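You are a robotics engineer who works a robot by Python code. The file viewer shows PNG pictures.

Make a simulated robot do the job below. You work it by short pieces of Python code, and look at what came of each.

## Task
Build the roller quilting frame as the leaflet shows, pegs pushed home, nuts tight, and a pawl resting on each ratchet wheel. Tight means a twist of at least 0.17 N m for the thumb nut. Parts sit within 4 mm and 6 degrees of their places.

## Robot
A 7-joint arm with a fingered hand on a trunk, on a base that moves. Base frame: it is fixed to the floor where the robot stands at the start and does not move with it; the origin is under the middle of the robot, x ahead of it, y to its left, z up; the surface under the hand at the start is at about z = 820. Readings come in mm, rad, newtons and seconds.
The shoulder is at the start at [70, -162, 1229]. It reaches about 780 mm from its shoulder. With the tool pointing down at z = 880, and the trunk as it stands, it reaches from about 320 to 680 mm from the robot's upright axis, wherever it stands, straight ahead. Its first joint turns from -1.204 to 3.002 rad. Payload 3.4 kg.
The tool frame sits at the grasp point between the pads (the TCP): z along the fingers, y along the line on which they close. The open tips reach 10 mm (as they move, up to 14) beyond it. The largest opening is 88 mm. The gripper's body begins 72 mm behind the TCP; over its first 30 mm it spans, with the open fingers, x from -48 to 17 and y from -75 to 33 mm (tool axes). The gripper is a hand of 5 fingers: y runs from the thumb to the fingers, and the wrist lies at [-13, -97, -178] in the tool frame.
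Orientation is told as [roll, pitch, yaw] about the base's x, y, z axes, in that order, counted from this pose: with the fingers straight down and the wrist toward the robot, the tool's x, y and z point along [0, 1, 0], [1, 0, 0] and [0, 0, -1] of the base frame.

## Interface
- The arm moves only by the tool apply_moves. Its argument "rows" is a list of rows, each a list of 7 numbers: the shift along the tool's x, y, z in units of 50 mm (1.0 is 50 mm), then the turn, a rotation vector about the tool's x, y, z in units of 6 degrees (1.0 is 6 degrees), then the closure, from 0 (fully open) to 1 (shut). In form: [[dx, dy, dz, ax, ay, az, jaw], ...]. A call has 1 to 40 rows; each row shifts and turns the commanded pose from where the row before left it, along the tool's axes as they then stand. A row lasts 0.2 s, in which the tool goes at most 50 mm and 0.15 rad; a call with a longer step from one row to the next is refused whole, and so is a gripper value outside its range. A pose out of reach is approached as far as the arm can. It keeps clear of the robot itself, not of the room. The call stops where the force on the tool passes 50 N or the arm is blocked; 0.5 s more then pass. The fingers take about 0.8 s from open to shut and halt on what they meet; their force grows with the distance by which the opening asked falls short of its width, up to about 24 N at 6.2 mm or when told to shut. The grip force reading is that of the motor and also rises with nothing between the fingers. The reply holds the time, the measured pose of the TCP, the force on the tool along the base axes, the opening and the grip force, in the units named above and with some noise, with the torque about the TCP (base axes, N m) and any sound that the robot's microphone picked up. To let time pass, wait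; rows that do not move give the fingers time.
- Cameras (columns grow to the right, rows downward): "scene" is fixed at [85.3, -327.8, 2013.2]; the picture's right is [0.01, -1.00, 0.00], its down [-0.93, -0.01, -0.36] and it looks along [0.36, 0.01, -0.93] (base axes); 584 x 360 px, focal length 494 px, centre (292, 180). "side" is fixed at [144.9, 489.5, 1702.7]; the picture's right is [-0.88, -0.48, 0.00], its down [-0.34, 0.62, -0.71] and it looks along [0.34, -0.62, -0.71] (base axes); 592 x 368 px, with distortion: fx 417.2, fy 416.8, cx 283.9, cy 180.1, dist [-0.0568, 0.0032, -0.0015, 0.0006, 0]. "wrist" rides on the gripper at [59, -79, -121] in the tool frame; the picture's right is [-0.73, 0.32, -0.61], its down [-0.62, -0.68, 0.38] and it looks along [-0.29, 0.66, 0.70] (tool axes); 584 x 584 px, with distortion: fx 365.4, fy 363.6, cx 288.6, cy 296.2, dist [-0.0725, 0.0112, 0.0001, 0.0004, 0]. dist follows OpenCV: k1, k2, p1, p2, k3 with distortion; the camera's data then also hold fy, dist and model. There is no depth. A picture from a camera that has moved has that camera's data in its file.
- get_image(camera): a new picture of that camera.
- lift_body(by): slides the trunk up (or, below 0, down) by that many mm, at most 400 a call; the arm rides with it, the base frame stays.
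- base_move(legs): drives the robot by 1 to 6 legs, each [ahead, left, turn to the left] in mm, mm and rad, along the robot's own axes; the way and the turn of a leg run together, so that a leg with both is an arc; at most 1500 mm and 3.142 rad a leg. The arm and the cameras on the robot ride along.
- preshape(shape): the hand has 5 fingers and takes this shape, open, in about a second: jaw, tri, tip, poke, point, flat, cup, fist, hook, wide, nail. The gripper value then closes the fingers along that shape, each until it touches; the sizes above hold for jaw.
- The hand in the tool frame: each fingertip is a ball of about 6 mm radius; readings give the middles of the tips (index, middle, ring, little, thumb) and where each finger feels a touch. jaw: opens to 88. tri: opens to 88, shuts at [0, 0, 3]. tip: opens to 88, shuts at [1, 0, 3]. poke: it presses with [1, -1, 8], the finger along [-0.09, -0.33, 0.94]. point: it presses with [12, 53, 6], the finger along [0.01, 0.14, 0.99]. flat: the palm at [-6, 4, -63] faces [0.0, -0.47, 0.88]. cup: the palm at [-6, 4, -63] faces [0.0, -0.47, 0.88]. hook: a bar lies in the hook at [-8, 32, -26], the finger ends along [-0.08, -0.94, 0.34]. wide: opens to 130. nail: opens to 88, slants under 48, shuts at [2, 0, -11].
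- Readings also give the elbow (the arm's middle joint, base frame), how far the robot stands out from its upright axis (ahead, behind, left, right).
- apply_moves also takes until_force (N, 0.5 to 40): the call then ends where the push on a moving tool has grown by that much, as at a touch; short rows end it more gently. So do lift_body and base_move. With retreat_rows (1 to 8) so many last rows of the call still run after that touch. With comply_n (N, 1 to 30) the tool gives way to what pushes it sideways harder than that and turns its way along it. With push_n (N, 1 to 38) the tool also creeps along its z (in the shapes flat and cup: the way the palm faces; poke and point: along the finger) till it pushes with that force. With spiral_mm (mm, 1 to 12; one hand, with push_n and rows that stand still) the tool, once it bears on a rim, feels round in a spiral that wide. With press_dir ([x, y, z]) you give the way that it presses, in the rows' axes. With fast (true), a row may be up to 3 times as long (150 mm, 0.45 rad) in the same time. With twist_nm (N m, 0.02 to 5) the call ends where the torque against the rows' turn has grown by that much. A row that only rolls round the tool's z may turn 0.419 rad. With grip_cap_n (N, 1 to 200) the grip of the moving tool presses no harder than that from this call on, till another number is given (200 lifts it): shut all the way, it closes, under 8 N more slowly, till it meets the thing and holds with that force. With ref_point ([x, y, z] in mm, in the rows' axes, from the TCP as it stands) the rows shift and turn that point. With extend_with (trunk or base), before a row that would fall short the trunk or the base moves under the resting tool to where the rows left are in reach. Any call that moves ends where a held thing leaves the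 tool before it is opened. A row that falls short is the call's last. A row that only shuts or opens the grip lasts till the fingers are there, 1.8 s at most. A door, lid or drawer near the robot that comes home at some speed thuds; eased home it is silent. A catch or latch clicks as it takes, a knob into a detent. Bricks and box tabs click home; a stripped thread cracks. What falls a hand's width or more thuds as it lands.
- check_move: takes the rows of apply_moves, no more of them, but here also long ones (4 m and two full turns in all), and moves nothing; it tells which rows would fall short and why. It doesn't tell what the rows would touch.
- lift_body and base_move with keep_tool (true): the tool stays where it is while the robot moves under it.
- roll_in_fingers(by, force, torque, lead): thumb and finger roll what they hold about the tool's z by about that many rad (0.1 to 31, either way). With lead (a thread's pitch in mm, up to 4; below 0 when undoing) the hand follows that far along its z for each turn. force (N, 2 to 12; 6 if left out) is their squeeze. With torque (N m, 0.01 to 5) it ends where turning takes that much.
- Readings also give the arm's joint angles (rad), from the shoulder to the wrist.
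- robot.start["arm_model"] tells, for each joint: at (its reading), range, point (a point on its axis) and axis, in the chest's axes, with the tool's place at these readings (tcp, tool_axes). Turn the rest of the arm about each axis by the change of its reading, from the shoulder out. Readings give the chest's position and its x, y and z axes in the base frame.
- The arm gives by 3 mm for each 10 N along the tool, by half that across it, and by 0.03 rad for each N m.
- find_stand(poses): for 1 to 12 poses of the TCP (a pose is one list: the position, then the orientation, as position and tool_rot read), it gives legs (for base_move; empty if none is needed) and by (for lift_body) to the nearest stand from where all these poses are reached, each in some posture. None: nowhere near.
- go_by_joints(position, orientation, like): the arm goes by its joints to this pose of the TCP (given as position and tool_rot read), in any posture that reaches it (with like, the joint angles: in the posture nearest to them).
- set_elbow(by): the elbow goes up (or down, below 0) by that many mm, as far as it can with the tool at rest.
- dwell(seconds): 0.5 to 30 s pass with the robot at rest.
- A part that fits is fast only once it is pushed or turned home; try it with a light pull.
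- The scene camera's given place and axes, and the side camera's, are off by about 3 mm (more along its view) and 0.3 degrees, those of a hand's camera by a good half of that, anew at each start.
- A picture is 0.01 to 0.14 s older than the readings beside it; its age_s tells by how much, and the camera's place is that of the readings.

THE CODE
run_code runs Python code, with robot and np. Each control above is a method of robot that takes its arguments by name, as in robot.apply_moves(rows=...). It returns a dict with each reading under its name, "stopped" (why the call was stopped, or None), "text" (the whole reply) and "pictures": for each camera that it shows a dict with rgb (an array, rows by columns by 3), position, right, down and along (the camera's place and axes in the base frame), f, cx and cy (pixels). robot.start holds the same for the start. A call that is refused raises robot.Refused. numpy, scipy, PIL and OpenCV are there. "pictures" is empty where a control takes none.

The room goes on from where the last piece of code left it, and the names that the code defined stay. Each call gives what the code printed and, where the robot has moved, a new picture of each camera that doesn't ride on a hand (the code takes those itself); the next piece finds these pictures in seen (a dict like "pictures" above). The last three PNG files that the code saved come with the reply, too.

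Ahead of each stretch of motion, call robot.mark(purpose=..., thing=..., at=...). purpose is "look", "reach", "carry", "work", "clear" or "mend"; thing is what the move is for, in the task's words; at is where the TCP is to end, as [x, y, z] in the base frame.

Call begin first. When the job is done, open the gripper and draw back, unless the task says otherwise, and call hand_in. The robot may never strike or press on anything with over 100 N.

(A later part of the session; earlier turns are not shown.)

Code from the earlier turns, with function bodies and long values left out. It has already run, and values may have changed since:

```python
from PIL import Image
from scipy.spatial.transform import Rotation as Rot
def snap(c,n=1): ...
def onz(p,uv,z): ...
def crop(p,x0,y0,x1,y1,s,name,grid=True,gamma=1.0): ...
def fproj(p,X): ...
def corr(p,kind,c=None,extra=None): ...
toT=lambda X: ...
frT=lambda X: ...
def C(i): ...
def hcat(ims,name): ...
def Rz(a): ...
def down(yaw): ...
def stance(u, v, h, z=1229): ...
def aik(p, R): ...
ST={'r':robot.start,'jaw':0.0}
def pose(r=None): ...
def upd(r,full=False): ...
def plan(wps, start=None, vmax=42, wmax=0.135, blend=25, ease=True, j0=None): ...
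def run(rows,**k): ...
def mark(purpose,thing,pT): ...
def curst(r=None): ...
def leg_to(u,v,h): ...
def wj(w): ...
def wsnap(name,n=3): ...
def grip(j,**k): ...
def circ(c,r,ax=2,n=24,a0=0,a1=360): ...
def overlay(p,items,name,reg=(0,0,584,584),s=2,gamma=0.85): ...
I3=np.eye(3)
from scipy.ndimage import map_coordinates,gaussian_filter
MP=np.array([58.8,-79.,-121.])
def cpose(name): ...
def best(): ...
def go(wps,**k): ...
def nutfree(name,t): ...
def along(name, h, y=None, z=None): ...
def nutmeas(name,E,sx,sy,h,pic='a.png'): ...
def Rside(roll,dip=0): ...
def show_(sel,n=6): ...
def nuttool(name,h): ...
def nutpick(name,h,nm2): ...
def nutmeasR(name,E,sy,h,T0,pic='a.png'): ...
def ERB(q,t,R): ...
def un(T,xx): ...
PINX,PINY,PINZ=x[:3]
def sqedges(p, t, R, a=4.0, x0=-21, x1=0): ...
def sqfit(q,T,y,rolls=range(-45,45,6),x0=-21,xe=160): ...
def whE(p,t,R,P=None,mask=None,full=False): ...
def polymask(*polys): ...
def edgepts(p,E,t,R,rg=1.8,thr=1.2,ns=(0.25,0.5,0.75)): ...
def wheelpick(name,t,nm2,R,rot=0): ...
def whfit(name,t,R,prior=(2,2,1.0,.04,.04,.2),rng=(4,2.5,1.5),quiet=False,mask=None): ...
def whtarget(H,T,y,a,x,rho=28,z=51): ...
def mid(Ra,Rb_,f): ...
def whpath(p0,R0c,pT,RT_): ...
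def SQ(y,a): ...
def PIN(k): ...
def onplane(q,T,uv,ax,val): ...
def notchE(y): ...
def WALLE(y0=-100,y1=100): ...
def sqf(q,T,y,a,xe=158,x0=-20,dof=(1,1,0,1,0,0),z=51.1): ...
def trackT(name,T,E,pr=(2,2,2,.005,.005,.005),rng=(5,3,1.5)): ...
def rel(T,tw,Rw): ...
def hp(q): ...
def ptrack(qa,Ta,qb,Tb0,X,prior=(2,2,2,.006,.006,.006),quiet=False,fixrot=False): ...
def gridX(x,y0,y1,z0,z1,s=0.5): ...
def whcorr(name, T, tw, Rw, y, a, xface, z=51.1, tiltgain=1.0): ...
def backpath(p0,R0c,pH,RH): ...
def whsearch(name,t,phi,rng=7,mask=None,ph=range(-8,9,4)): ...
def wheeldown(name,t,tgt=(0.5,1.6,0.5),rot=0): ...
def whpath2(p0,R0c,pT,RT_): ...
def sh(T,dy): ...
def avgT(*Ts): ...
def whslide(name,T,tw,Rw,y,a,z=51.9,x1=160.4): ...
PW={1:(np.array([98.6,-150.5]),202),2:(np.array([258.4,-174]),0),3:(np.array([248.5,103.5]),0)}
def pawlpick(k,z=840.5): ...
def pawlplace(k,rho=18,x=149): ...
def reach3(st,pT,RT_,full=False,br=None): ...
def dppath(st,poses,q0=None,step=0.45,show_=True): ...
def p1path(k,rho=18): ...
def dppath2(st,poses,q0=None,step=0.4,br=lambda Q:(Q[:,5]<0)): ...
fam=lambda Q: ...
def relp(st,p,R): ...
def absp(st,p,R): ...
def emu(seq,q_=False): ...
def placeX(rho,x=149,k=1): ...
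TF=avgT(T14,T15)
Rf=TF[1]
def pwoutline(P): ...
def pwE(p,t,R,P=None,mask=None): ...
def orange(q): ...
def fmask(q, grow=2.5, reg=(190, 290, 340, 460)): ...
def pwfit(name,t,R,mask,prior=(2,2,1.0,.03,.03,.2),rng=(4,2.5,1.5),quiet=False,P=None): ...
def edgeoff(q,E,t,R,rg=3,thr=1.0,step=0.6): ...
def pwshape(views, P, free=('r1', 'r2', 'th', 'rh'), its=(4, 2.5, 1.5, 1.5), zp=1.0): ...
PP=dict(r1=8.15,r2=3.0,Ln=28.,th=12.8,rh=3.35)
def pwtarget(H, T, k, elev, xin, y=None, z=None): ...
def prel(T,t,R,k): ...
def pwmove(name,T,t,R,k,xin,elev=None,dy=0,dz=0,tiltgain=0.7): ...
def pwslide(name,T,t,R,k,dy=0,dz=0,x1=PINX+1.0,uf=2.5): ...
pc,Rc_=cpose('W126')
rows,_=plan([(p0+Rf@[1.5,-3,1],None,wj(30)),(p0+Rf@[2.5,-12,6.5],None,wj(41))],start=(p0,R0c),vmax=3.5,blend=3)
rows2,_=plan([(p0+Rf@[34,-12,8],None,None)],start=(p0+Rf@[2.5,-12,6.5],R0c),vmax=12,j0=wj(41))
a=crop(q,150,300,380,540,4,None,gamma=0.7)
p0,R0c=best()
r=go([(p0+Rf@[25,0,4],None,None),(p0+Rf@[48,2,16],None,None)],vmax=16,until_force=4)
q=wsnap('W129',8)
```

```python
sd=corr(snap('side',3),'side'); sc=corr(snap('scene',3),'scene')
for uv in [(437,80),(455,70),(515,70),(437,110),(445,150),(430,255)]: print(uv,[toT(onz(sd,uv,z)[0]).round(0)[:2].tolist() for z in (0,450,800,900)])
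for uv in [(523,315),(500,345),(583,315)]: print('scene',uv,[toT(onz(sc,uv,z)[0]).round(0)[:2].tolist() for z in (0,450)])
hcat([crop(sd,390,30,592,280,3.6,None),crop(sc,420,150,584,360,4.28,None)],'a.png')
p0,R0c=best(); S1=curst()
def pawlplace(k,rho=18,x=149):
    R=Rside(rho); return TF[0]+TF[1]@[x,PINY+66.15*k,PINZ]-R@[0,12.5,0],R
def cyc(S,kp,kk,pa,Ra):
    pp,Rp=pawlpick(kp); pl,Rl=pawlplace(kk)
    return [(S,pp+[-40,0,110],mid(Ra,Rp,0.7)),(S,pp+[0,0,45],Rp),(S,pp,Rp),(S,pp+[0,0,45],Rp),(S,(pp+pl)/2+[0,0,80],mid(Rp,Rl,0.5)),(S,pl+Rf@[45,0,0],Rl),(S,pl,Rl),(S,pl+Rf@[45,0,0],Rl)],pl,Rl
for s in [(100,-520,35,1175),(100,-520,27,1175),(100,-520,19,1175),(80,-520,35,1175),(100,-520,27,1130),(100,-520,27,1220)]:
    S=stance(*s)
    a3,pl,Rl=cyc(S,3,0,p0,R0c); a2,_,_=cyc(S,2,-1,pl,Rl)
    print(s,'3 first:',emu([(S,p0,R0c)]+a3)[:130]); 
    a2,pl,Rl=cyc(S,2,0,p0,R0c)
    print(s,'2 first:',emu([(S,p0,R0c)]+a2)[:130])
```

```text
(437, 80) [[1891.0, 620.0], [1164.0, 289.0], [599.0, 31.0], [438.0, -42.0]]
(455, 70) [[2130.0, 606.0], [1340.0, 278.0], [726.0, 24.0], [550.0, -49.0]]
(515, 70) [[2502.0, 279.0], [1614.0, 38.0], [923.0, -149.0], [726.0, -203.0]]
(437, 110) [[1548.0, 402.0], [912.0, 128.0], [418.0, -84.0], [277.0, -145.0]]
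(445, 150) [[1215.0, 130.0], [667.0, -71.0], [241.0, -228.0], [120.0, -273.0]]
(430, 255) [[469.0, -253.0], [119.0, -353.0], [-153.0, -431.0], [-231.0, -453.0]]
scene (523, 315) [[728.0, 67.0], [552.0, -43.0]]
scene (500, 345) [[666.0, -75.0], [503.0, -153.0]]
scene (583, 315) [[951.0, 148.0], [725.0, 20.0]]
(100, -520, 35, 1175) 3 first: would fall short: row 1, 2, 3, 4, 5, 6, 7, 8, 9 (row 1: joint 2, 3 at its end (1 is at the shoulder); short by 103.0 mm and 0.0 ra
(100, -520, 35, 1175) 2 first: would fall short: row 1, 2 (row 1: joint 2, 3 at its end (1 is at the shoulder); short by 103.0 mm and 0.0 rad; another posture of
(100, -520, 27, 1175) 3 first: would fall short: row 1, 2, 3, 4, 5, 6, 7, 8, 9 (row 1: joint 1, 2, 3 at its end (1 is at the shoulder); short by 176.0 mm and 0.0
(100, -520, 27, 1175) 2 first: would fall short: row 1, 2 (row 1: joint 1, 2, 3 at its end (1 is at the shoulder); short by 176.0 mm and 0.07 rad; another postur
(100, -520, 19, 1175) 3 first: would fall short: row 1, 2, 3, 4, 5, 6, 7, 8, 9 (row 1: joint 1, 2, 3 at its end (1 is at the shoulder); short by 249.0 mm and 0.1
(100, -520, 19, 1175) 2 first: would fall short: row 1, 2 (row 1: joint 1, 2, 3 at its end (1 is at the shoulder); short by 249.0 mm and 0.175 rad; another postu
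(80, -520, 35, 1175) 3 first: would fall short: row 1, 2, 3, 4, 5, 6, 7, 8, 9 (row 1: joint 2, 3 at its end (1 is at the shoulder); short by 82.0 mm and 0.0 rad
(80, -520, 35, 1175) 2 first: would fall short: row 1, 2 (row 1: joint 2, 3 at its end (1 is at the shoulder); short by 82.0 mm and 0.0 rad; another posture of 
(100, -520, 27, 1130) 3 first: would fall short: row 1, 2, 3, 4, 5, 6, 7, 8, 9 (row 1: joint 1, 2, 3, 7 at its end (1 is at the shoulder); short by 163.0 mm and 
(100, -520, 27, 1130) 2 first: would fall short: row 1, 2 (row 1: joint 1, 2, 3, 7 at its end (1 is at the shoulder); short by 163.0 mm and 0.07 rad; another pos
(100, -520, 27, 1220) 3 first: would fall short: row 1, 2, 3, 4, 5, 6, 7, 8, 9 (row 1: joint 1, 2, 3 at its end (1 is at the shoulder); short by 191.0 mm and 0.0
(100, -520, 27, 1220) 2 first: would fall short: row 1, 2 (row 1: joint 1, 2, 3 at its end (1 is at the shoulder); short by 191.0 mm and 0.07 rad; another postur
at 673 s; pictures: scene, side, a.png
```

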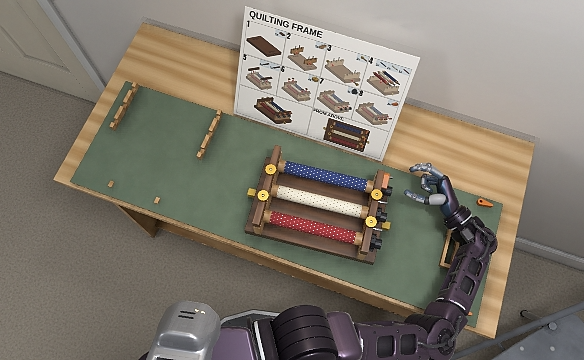

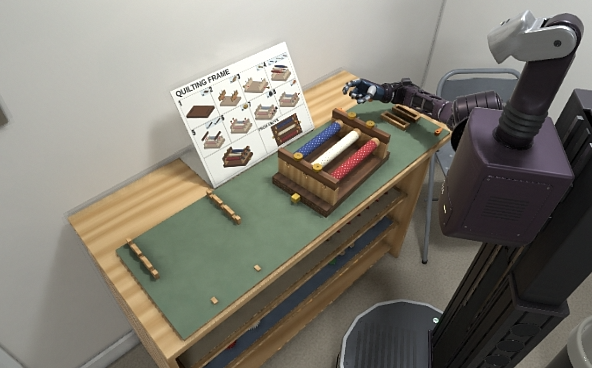

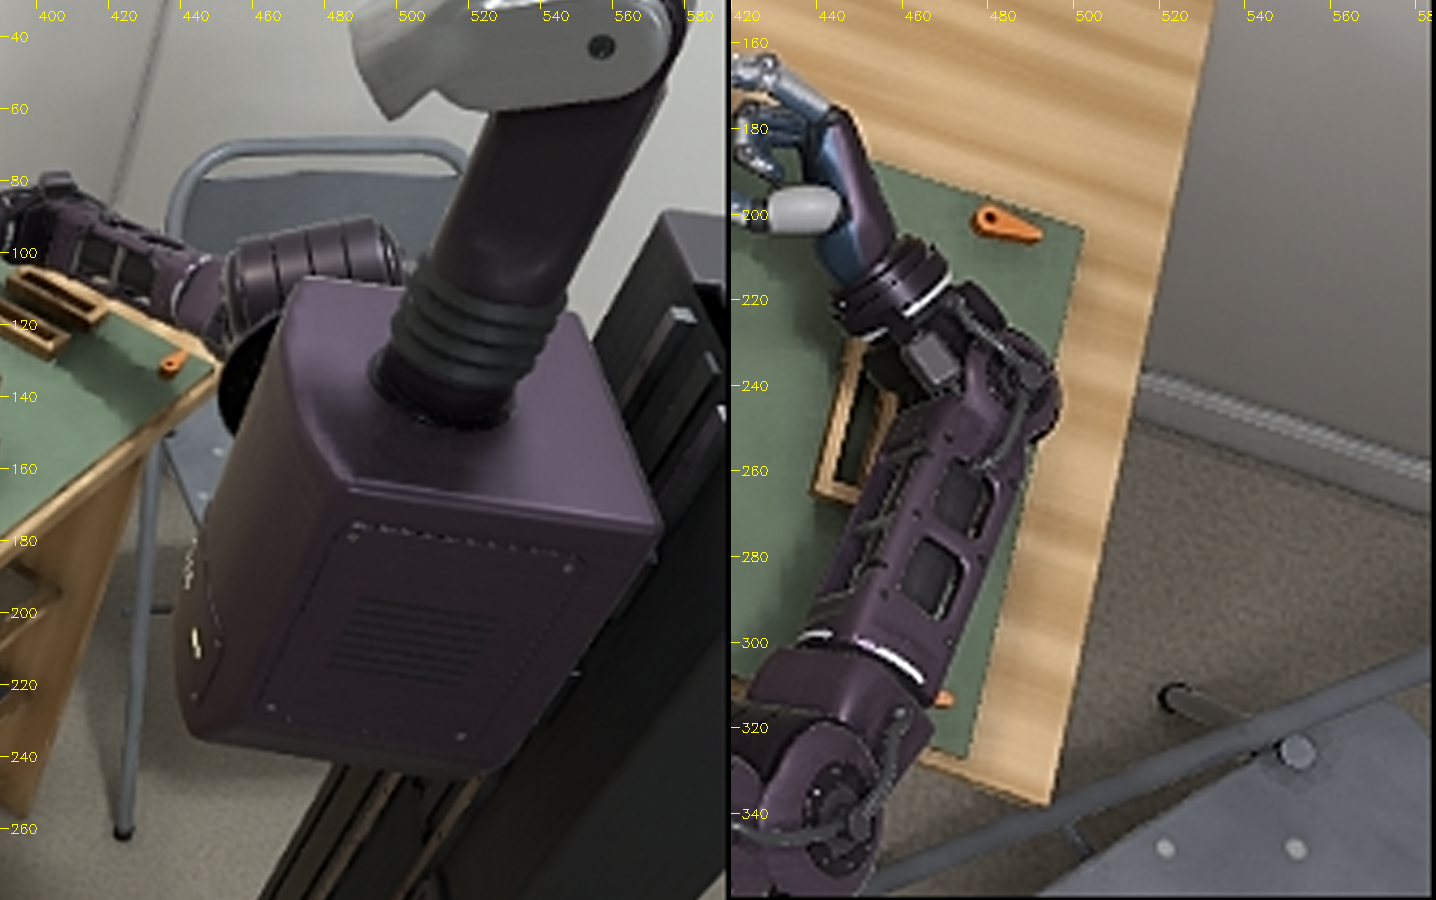

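```python
def emu2(seq):
    cur=curst(); p,R=pose(); rows=[]
    for st,p_,R_ in seq:
        p2,R2=absp(cur,*relp(st,p_,R_))
        rows.append([float(x) for x in np.r_[R.T@(p2-p)/50,Rot.from_matrix(R.T@R2).as_rotvec(degrees=True)/6,1.0]]); p,R=p2,R2
    try: tx=robot.check_move(rows=rows)['text'].split('\n')[0]
    except Exception as e: return str(e)[:100]
    return 'OK' if 'every row' in tx else tx[18:].split('; another')[0].split('; no clear')[0].replace(' (1 is at the shoulder)','')[:110]
def cyc2(S,kp,kk):
    pp,Rp=pawlpick(kp); pl,Rl=pawlplace(kk)
    return [(S,pp+[0,0,45],Rp),(S,pp,Rp),(S,pp+[0,0,45],Rp),(S,(pp+pl)/2+[0,0,80],mid(Rp,Rl,0.5)),(S,pl+Rf@[45,0,0],Rl),(S,pl,Rl),(S,pl+Rf@[45,0,0],Rl)]
for nm,A in [('A1',[(S1,[70,-60,1010],down(90))]),('A2',[(S1,[90,-120,980],down(25)),(S1,[40,-100,990],down(90))]),('A3',[(S1,[60,0,1010],Rside(25,40)),(S1,[40,-60,1010],down(90))]),('A4',[(S1,[100,-120,960],down(25))]),('A5',[(S1,[70,-40,980],Rside(25))])]:
    print(nm,emu2(A))
    for s in [(100,-520,35,1175),(100,-520,24,1175)]:
        S=stance(*s)
        print('   ',s,'3:',emu2(A+cyc2(S,3,0)),'| 2:',emu2(A+cyc2(S,2,0)))
```

```text
A1 OK
    (100, -520, 35, 1175) 3: OK | 2: OK
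    (100, -520, 24, 1175) 3: OK | 2: OK
A2 OK
    (100, -520, 35, 1175) 3: OK | 2: OK
    (100, -520, 24, 1175) 3: OK | 2: OK
A3 OK
    (100, -520, 35, 1175) 3: OK | 2: OK
    (100, -520, 24, 1175) 3: OK | 2: OK
A4 OK
    (100, -520, 35, 1175) 3: OK | 2: OK
    (100, -520, 24, 1175) 3: OK | 2: OK
A5 OK
    (100, -520, 35, 1175) 3: OK | 2: OK
    (100, -520, 24, 1175) 3: OK | 2: OK
at 673 s; pictures: scene, side
```

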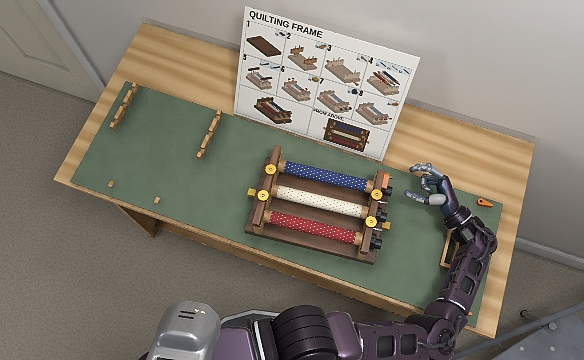

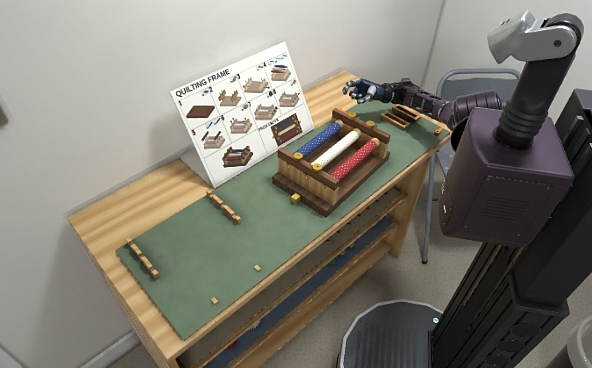

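```python
S2=stance(100,-524,26,S1[0][2])
pA,RA=np.array([5,-140,1005.]),down(97)
A=[(S1,pA,RA)]
print(emu2(A+cyc2(S2,2,-1)+[(S2,pawlpick(3)[0]+[-40,-20,110],mid(Rside(18),down(90),.7))]+cyc2(S2,3,0)))
print('after drive',absp(S2,*relp(S1,pA,RA))[0],leg_to(100,-524,26))
rows,ps=plan([(p0+[15,-25,30],mid(R0c,RA,0.15),None),(pA,RA,wj(52))],start=(p0,R0c))
for p_,R_,j_ in ps[::2]: print(p_.round(0),R_[:,2].round(2),'wrist',(p_+R_@[-13,-97,-178]).round(0),'cam',(p_+R_@MP).round(0))
tx=robot.check_move(rows=rows)['text'].split('\n')[0]; print(len(rows),tx); assert 'every row' in tx
mark('reach','pawl',pawlpick(2)[0])
r=run(rows); print(toT(r['elbow']))
```

```text
OK
after drive [ 314.29 -161.88 1005.83] [-120.57654085522024, -218.50353363906666, -0.15808036471687012]
[ 60.  35. 973.] [-0.99 -0.1  -0.06] wrist [249. -34. 941.] cam [ 189.  -46. 1011.]
[ 70.  11. 996.] [-0.94 -0.22 -0.25] wrist [269. -26. 988.] cam [ 201.  -57. 1044.]
[ 59. -14. 998.] [-0.85 -0.3  -0.44] wrist [ 261.  -24. 1021.] cam [ 191.  -72. 1059.]
[ 48. -39. 999.] [-0.71 -0.33 -0.62] wrist [ 243.  -26. 1056.] cam [ 176.  -89. 1074.]
[  38.  -64. 1001.] [-0.55 -0.31 -0.78] wrist [ 217.  -36. 1092.] cam [ 158. -109. 1089.]
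[  27.  -90. 1002.] [-0.37 -0.25 -0.9 ] wrist [ 183.  -54. 1127.] cam [ 137. -132. 1104.]
[  16. -115. 1004.] [-0.18 -0.14 -0.97] wrist [ 143.  -80. 1158.] cam [ 115. -159. 1116.]
[   7. -136. 1005.] [-0.03 -0.02 -1.  ] wrist [ 106. -110. 1180.] cam [  94. -184. 1125.]
16 every row is in reach
t 677.4 stop None | T [   3.34 -140.92 1004.9 ] yaw 97.04 z [ 0. -0. -1.] | F [ 0.53  0.92 -0.1 ] M [ 0.   -0.01  0.02] w 53.0 g 0.1 q [ 1.5   2.11 -1.52  2.22 -0.98  1.21  2.05]
    joints allow a turn about the tool's z of: [0.698, -2.967]
[ 245.81 -332.54 1189.8 ]
at 677 s; pictures: scene, side
```

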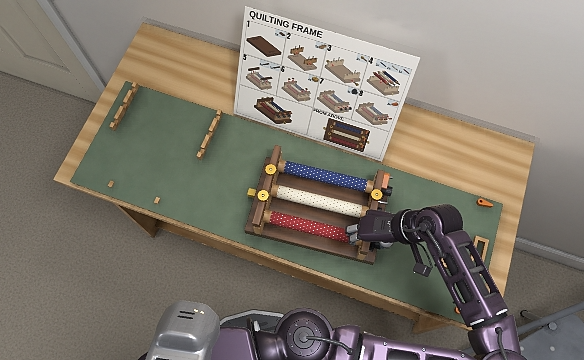

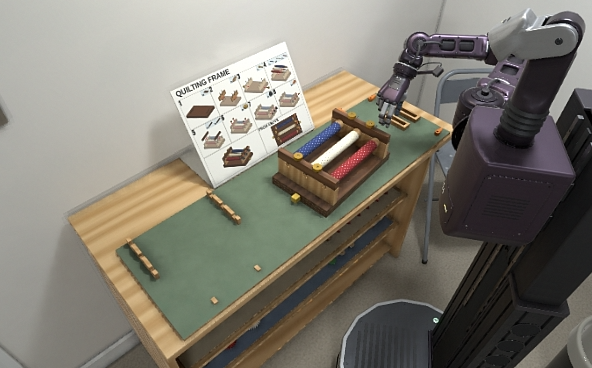

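```python
q=wsnap('W130',4); crop(q,0,0,584,584,1.7,'a.png')
r=upd(robot.base_move(legs=[leg_to(100,-524,26)])); print(curst()[0],np.degrees(np.arctan2(*curst()[1][1::-1,0]))-90)
q=wsnap('W131',4); crop(q,0,0,584,584,1.7,'b.png');
```

```text
t 679.4 stop None | T [ 310.23 -164.07 1005.  ] yaw 88.10 z [ 0.  0. -1.] | F [ 0.16 -0.47  0.6 ] M [ 0.01  0.03 -0.01] w 53.0 g 0.1 q [ 1.5   2.11 -1.51  2.22 -0.99  1.21  2.06]
[  97.38 -525.18 1178.9 ] 26.027245657601625
at 679 s; pictures: scene, side, a.png, b.png
```

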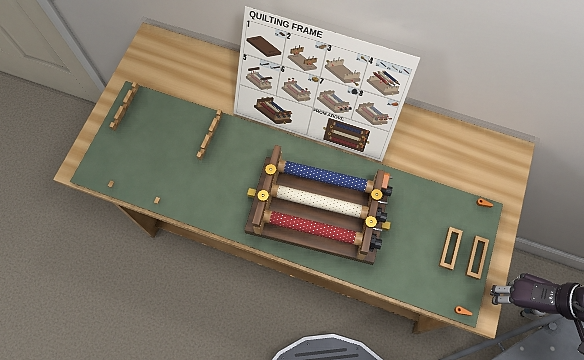

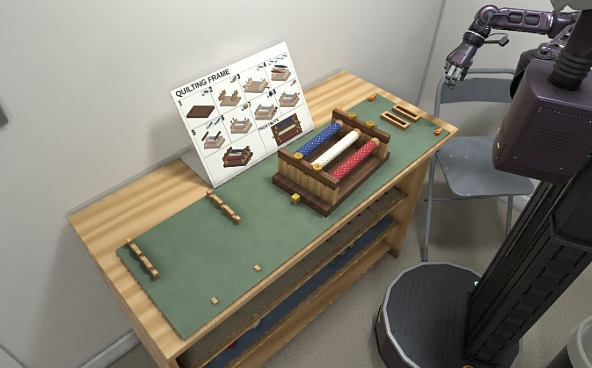

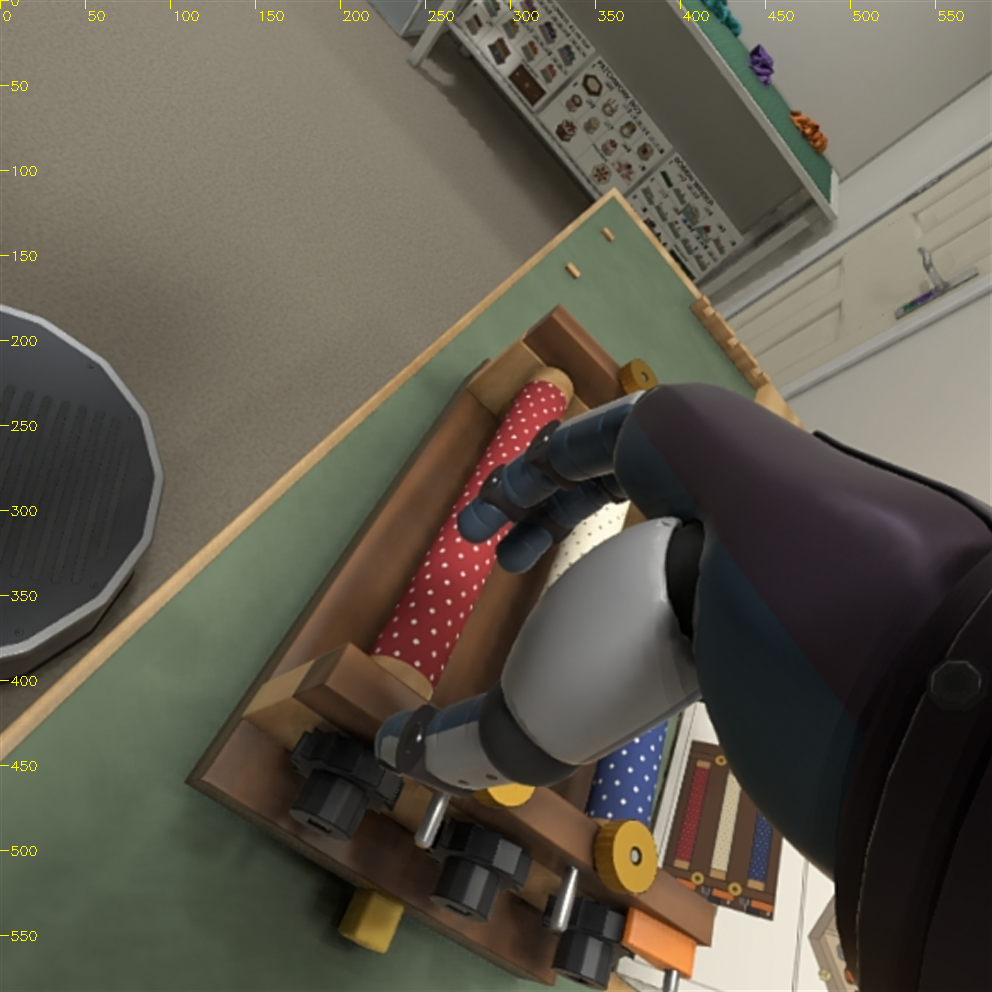

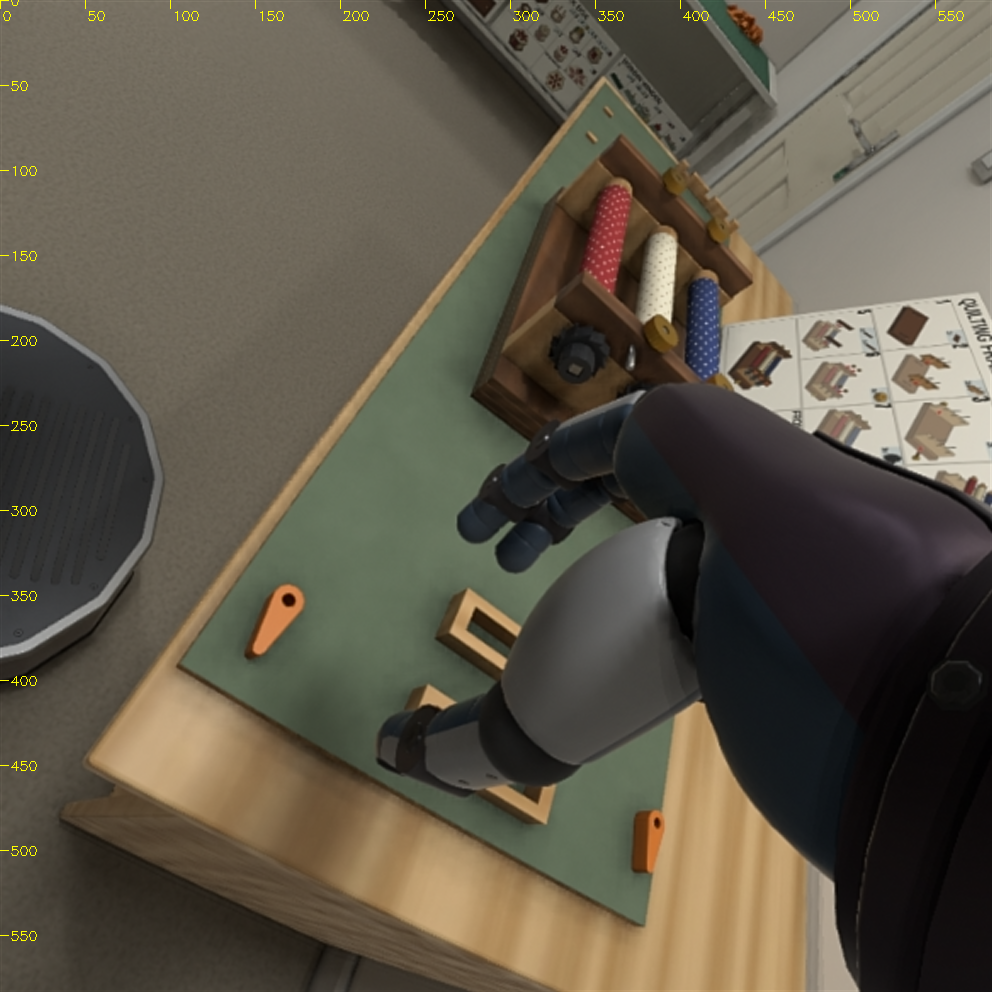

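```python
q=wsnap('W131',8); no=lambda u,v:False; FIT={}
for k,uv in [(2,(169.6,352.7)),(3,(386.3,483.7))]:
    t=toT(onz(q,uv,838.5)[0]); t,R,h=pwfit('W131',t,I3,no,prior=(3,3,0.3,.005,.005,.2)); FIT[k]=(t,R)
hcat([overlay(q,[(pwE(q,*FIT[2]),*FIT[2])],None,(130,335,195,400),12),overlay(q,[(pwE(q,*FIT[3]),*FIT[3])],None,(350,465,415,530),12)],'a.png')
for k in (2,3): PW[k]=(FIT[k][0][:2],np.degrees(np.arctan2(FIT[k][1][1,0],FIT[k][1][0,0])))
print(PW); S2=curst()
print(emu2(cyc2(S2,2,-1)+[(S2,pawlpick(3)[0]+[-40,-20,110],mid(Rside(18),down(90),.7))]+cyc2(S2,3,0)))
for g in (pawlpick(2),pawlplace(-1),pawlpick(3),pawlplace(0)):
    c,Rc=S2; Q,E_,m=aik(Rc.T@(g[0]-c),Rc.T@g[1]); Ew=E_@Rc.T+c
    for b in (Q[:,5]<0,Q[:,5]>0):
        mm=np.where(b&(Ew[:,2]>980),m,-5); i=mm.argmax(); print('%.2f'%mm[i],Q[i].round(1),Ew[i].round(0),end=' | ')
    print()
```

```text
t [ 256.48 -174.82  838.32] rpy [ 0.22 -0.04 -0.51] n 240 / 245 med 0.26 sd [0.22 0.15 0.3  0.27 0.28 0.5 ]
in hand [ 13.2   53.3  165.22] axis [ 0.01 -0.   -1.  ] tail ang -91.5
t [248.21 101.23 838.35] rpy [ 0.05 -0.08 -1.5 ] n 245 / 250 med 0.25 sd [0.25 0.41 0.3  0.28 0.28 1.01]
in hand [-262.39   71.4   164.67] axis [ 0. -0. -1.] tail ang -90.5
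{1: (array([  98.6, -150.5]), 202), 2: (array([ 256.48, -174.82]), np.float64(-0.5130117655158422)), 3: (array([248.21, 101.23]), np.float64(-1.5048196854288207))}
OK
0.35 [ 0.3  1.8 -1.3  2.2  2.4 -0.3 -1.7] [ 487. -264. 1228.] | 0.35 [-0.7  2.2 -0.6  2.2  1.1  0.5 -0.2] [ 395. -165. 1279.] | 
0.33 [ 1.2  1.2 -2.1  2.2 -1.2 -0.7 -2.2] [ 411. -165. 1116.] | 0.33 [ 1.2  1.2 -2.1  2.2  1.9  0.7  1. ] [ 411. -165. 1116.] | 
0.29 [ 1.3  1.1 -1.8  0.8  2.6 -1.1 -1.7] [ 364. -130. 1123.] | 0.33 [ 1.4  1.  -2.1  0.8 -0.4  1.1  1.3] [ 357. -123. 1137.] | 
0.54 [ 1.1  1.2 -1.9  2.  -1.3 -0.6 -2. ] [ 401. -159. 1111.] | 0.54 [ 1.1  1.2 -1.9  2.   1.9  0.6  1.2] [ 401. -159. 1111.] |
at 679 s; pictures: scene, side, a.png
```

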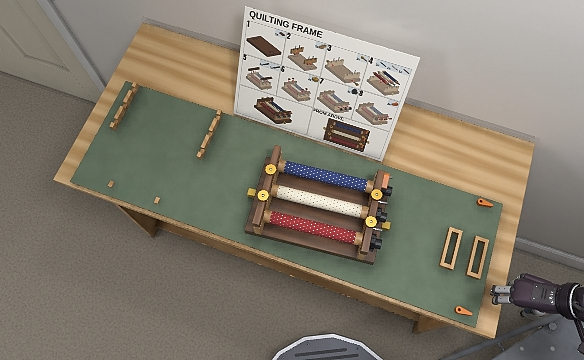

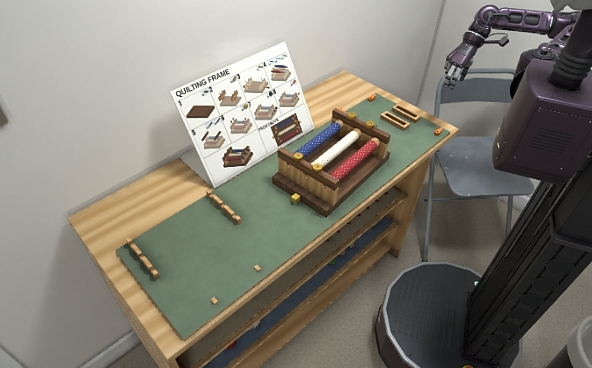

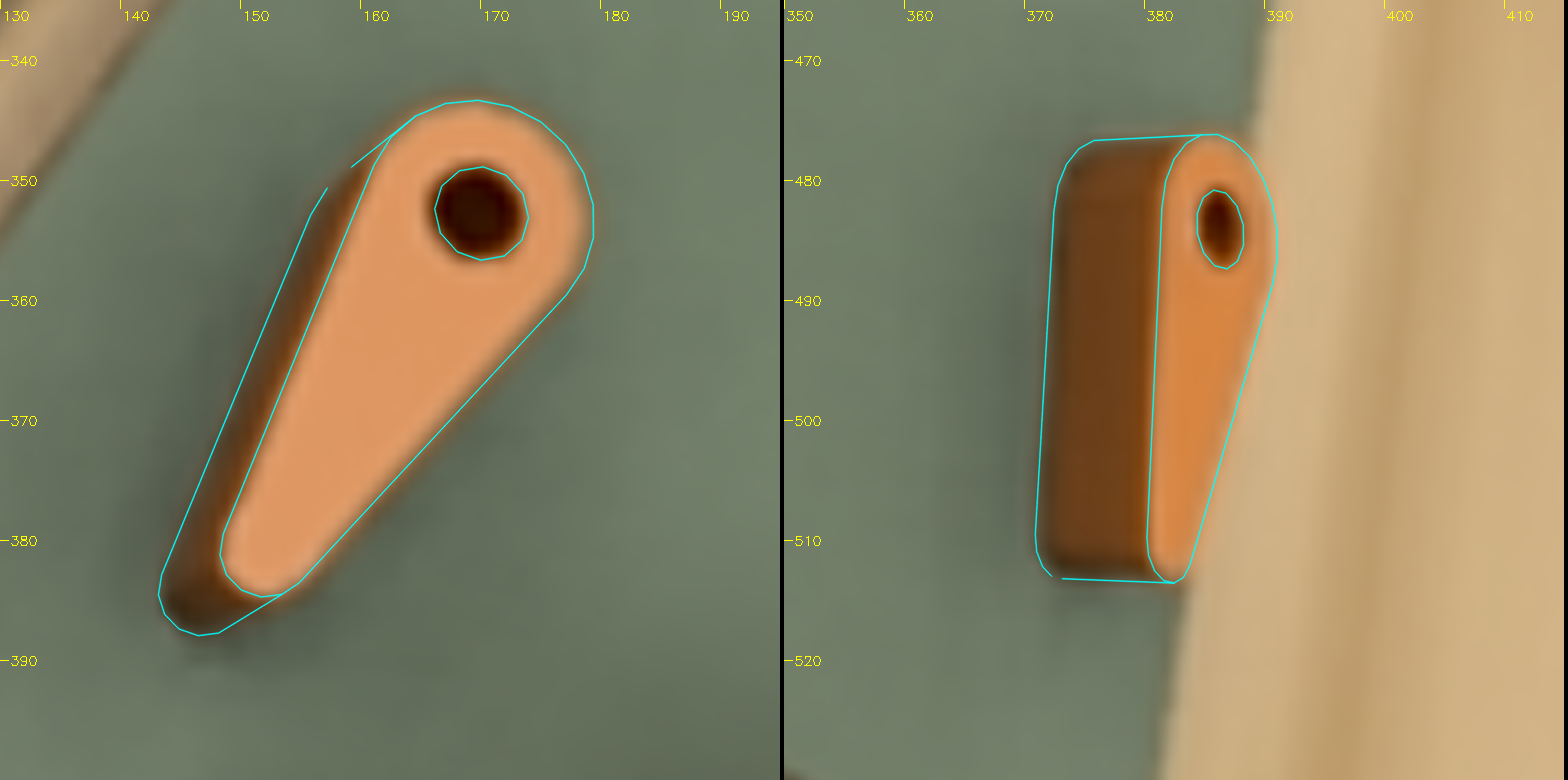

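```python
def pawlhover(k,dz=28):
    t,R=FIT[k]; Rp=down(90+np.degrees(np.arctan2(R[1,0],R[0,0]))); return t-Rp@[-0.7,13.2,2.6+dz],Rp
ph,Rp=pawlhover(2)
r=go([(ph+[0,0,35],Rp,wj(51)),(ph,None,None)],vmax=36)
q=wsnap('W132',8); print(r['fingertips'])
t,R=FIT[2]
overlay(q,[(pwE(q,t,R),t,R)],'a.png',(190,280,340,450),6,gamma=0.7);
```

```text
t 681.0 stop None | T [ 272.13 -176.28  868.8 ] yaw 89.42 z [-0.  0. -1.] | F [ 0.32 -0.31  1.3 ] M [ 0.02 -0.02  0.03] w 53.0 g 0.1 q [ 1.4   1.93 -2.    2.23 -1.22  0.68  1.96]
    joints allow a turn about the tool's z of: [0.349, -1.396]
[[7.4, 30.8, 4.9], [-8.1, 31.8, 3.0], [-20.9, -6.6, -46.6], [-29.6, -7.1, -52.1], [-0.3, -31.3, 3.0]]
at 681 s; pictures: scene, side, a.png
```

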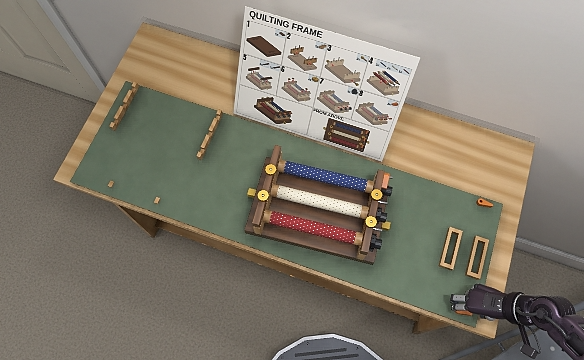

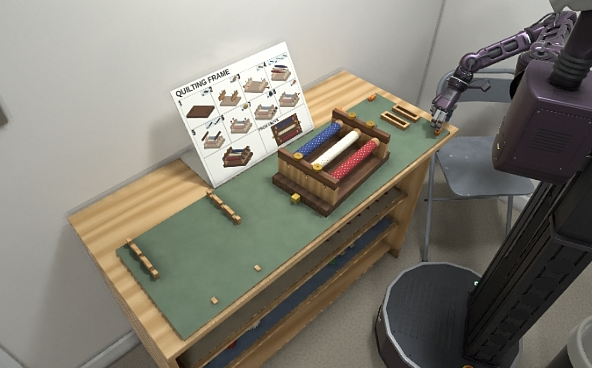

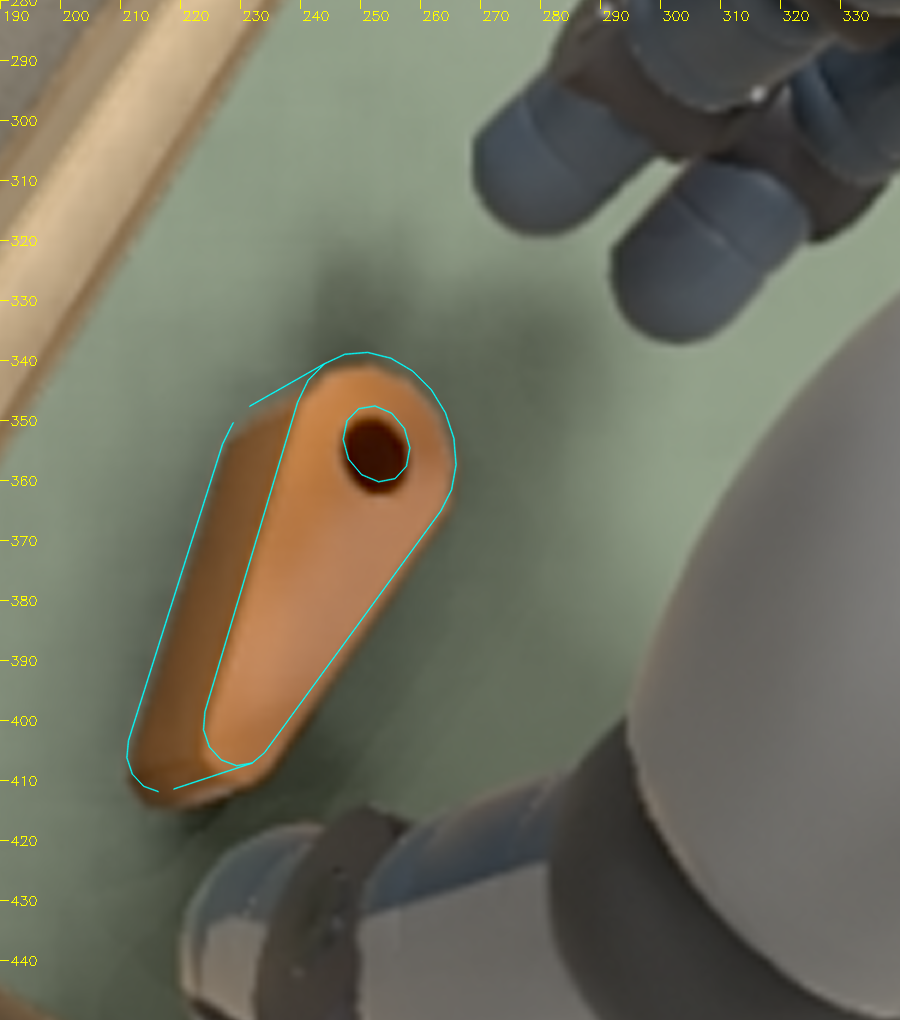

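```python
mL=polymask([(220,430),(228,420),(240,416),(252,413),(260,416),(285,408),(300,400),(300,470),(220,470)])
t,R,h=pwfit('W132',t+[0.8,0.5,0],R,mL,prior=(2,2,1.5,.005,.005,.2))
V=[['W132',t.copy(),R.copy(),mL]]; P_=pwshape(V,PP,free=('r1','r2','th','rh'),its=(1.5,1.5),zp=1.5)
pc,Rc_=cpose('W132'); it=[(pwE(q,t,R),t,R)]
for i in (0,1,4):
    c=pc+Rc_@(np.array(r['fingertips'][i])+[-0.9,1.2,4.2]); d=c-toT(q['position']); d/=np.linalg.norm(d); a=np.cross(d,[0,0,1]); a/=np.linalg.norm(a)
    it.append((circ((0,0,0),6,2,20),c,np.c_[a,np.cross(d,a),d],(255,255,0)))
overlay(q,it,'a.png',(190,280,340,470),5.5,gamma=0.7);
```

```text
t [ 257.57 -174.34  838.02] rpy [0.46 0.04 0.39] n 239 / 243 med 0.18 sd [0.35 0.25 0.64 0.26 0.28 0.34]
in hand [-0.89 15.18 30.61] axis [ 0.01  0.   -1.  ] tail ang -91.1
{'r1': 8.0, 'r2': 3.14, 'Ln': 28.0, 'th': 12.68, 'rh': 3.34}
W132 [ 257.49 -174.46  838.21] 0.4500157151078697
at 681 s; pictures: a.png
```

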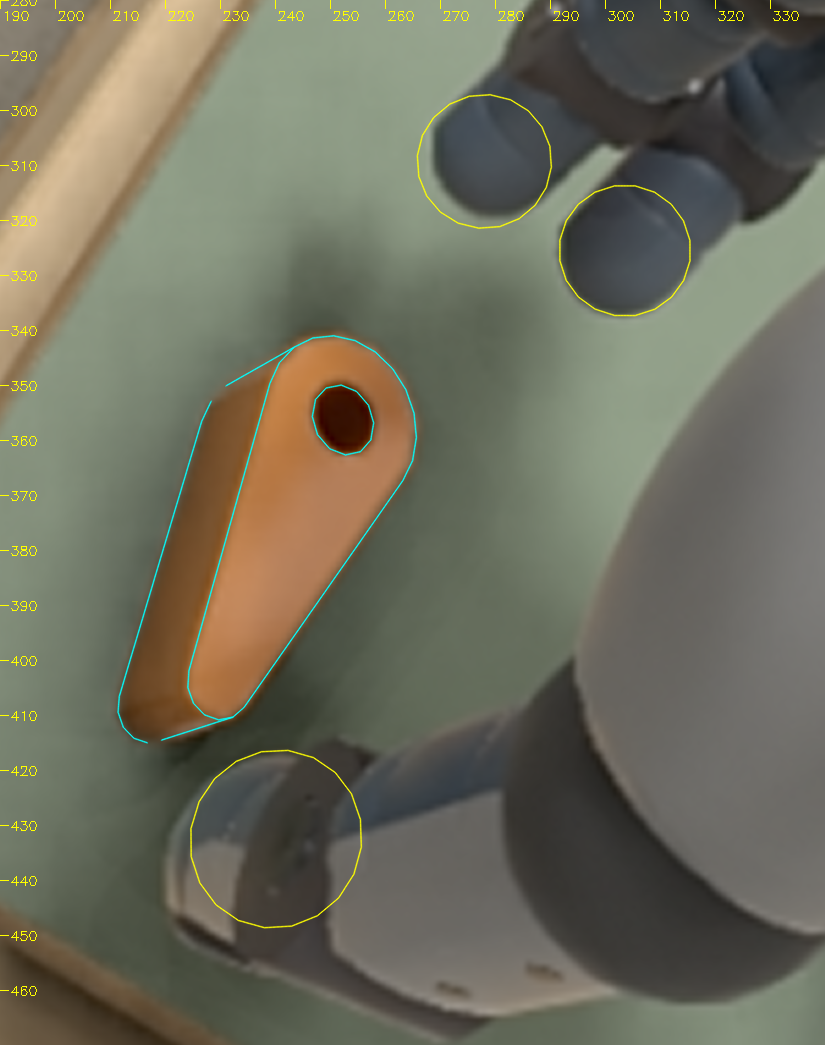

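```python
PP=dict(r1=8.05,r2=3.08,Ln=28.,th=12.75,rh=3.35)
r=wheeldown('W132',t,tgt=(-0.55,13.4,2.6),rot=1.1)
q=wsnap('W133',8)
def pwsearch(name,t,R,mask,rng=3,ph=(0,)):
    q=C(name); img=np.sqrt(gaussian_filter(q['rgbf'],(0.9,0.9,0))+4)*16; gy,gx=np.gradient(img,axis=(0,1)); G_=np.sqrt(np.sqrt((gx**2+gy**2).sum(2))); b=None
    for dphi in ph:
        R2=R@Rz(dphi); E=pwE(q,t,R2,mask=mask); X=np.concatenate([e[0]+np.linspace(0.1,.9,3)[:,None]*(e[1]-e[0]) for e in E])@R2.T
        for dx in np.arange(-rng,rng+.1,.5):
            for dy in np.arange(-rng,rng+.1,.5):
                t2=t+R@[dx,dy,0]; u,v=fproj(q,frT(X+t2)); s=map_coordinates(G_,[v,u],order=1).mean()
                if b is None or s>b[0]: b=(s,t2,R2)
    return b[1],b[2]
t,R=pwsearch('W133',t,R,mL); t,R,h=pwfit('W133',t,R,mL,prior=(2,2,1.5,.005,.005,.2))
overlay(q,[(pwE(q,t,R),t,R)],'a.png',(200,280,340,450),6,gamma=0.7);
```

```text
every row is in reach
t 682.7 stop None | T [ 270.15 -174.85  840.8 ] yaw 90.39 z [ 0. -0. -1.] | F [ 0.48 -0.79  0.2 ] M [ 0.04 -0.02 -0.02] w 53.0 g 0.0 q [ 1.38  1.85 -2.08  2.17 -1.21  0.59  1.89]
    joints allow a turn about the tool's z of: [0.349, -2.443]
t [ 257.76 -175.28  838.57] rpy [0.94 0.21 0.81] n 235 / 243 med 0.23 sd [0.32 0.21 0.49 0.26 0.28 0.31]
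in hand [ 0.53 12.76  1.64] axis [ 0.02 -0.   -1.  ] tail ang -90.3
at 683 s; pictures: scene, side, a.png
```

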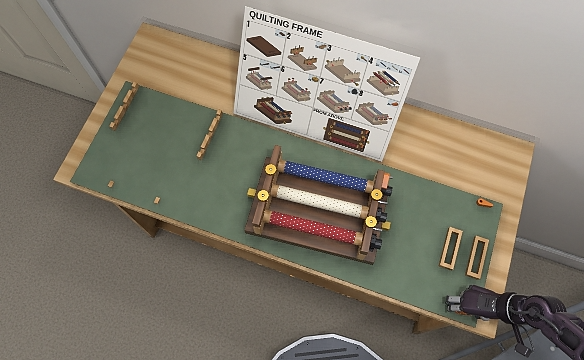

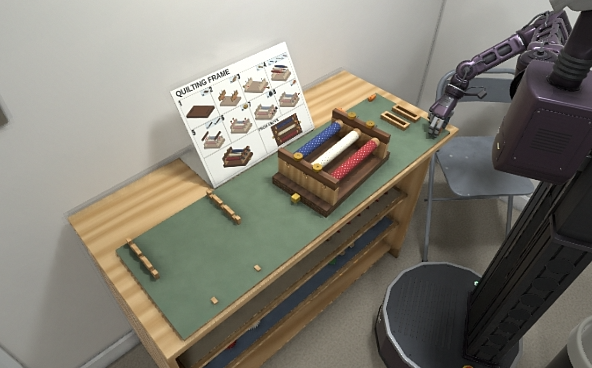

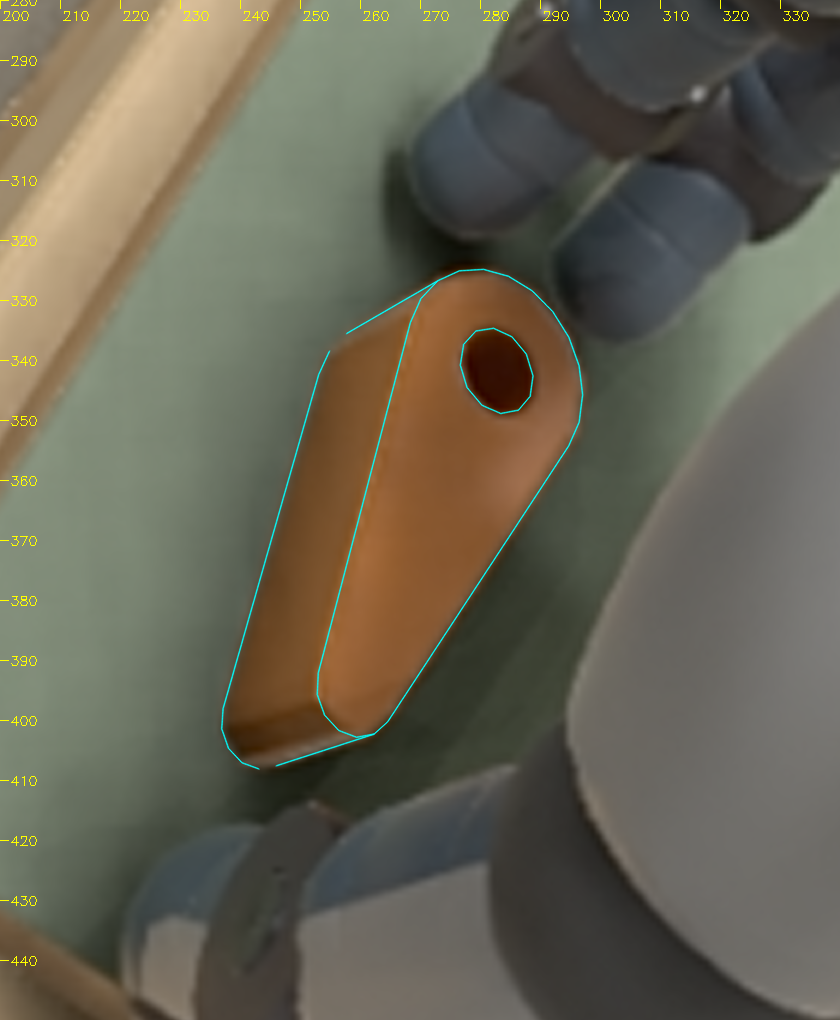

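```python
r=robot.apply_moves(rows=[[0.02,0,0,0,0,0,wj(46)],[0,0,0,0,0,0,wj(46)],[0,0,0,0,0,0,1.0],[0,0,0,0,0,0,1.0],[0,0,0,0,0,0,1.0]],grip_cap_n=7); ST['jaw']=1; upd(r); print(r['fingertips'])
q=wsnap('W134',8)
mL2=polymask([(225,420),(232,406),(244,400),(256,398),(264,400),(285,395),(300,390),(300,470),(220,470)])
t,R=pwsearch('W134',t,R,mL2,ph=(-6,-3,0,3,6)); t,R,H=pwfit('W134',t,R,mL2,prior=(2,2,1.0,.05,.05,.2))
overlay(q,[(pwE(q,t,R,mask=mL2),t,R)],'a.png',(200,280,340,450),6,gamma=0.7);
```

```text
t 684.8 stop None | T [ 269.89 -176.85  840.8 ] yaw 90.39 z [ 0. -0. -1.] | F [-0.66 -0.23  0.6 ] M [-0.03 -0.02 -0.01] w 33.6 g 5.2 q [ 1.37  1.85 -2.08  2.18 -1.22  0.59  1.9 ]
    mean force: [0.01, 0.08, 0.07]
    touch: [[4.5, 19.4, 2.9], [-5.5, 19.3, 2.7], -, -, [0.3, -17.8, 1.9]]
    joints allow a turn about the tool's z of: [0.349, -2.443]
[[7.1, 21.9, 3.7], [-8.2, 22.4, 3.0], [-21.0, -5.1, -51.3], [-29.7, -7.7, -56.7], [0.2, -23.1, 2.2]]
t [ 255.51 -174.84  839.01] rpy [0.14 3.1  2.54] n 196 / 201 med 0.18 sd [0.39 0.29 0.58 0.58 1.4  0.75]
in hand [-1.12 13.04  1.47] axis [ 0.   -0.05 -1.  ] tail ang -92.0
at 685 s; pictures: scene, side, a.png
```

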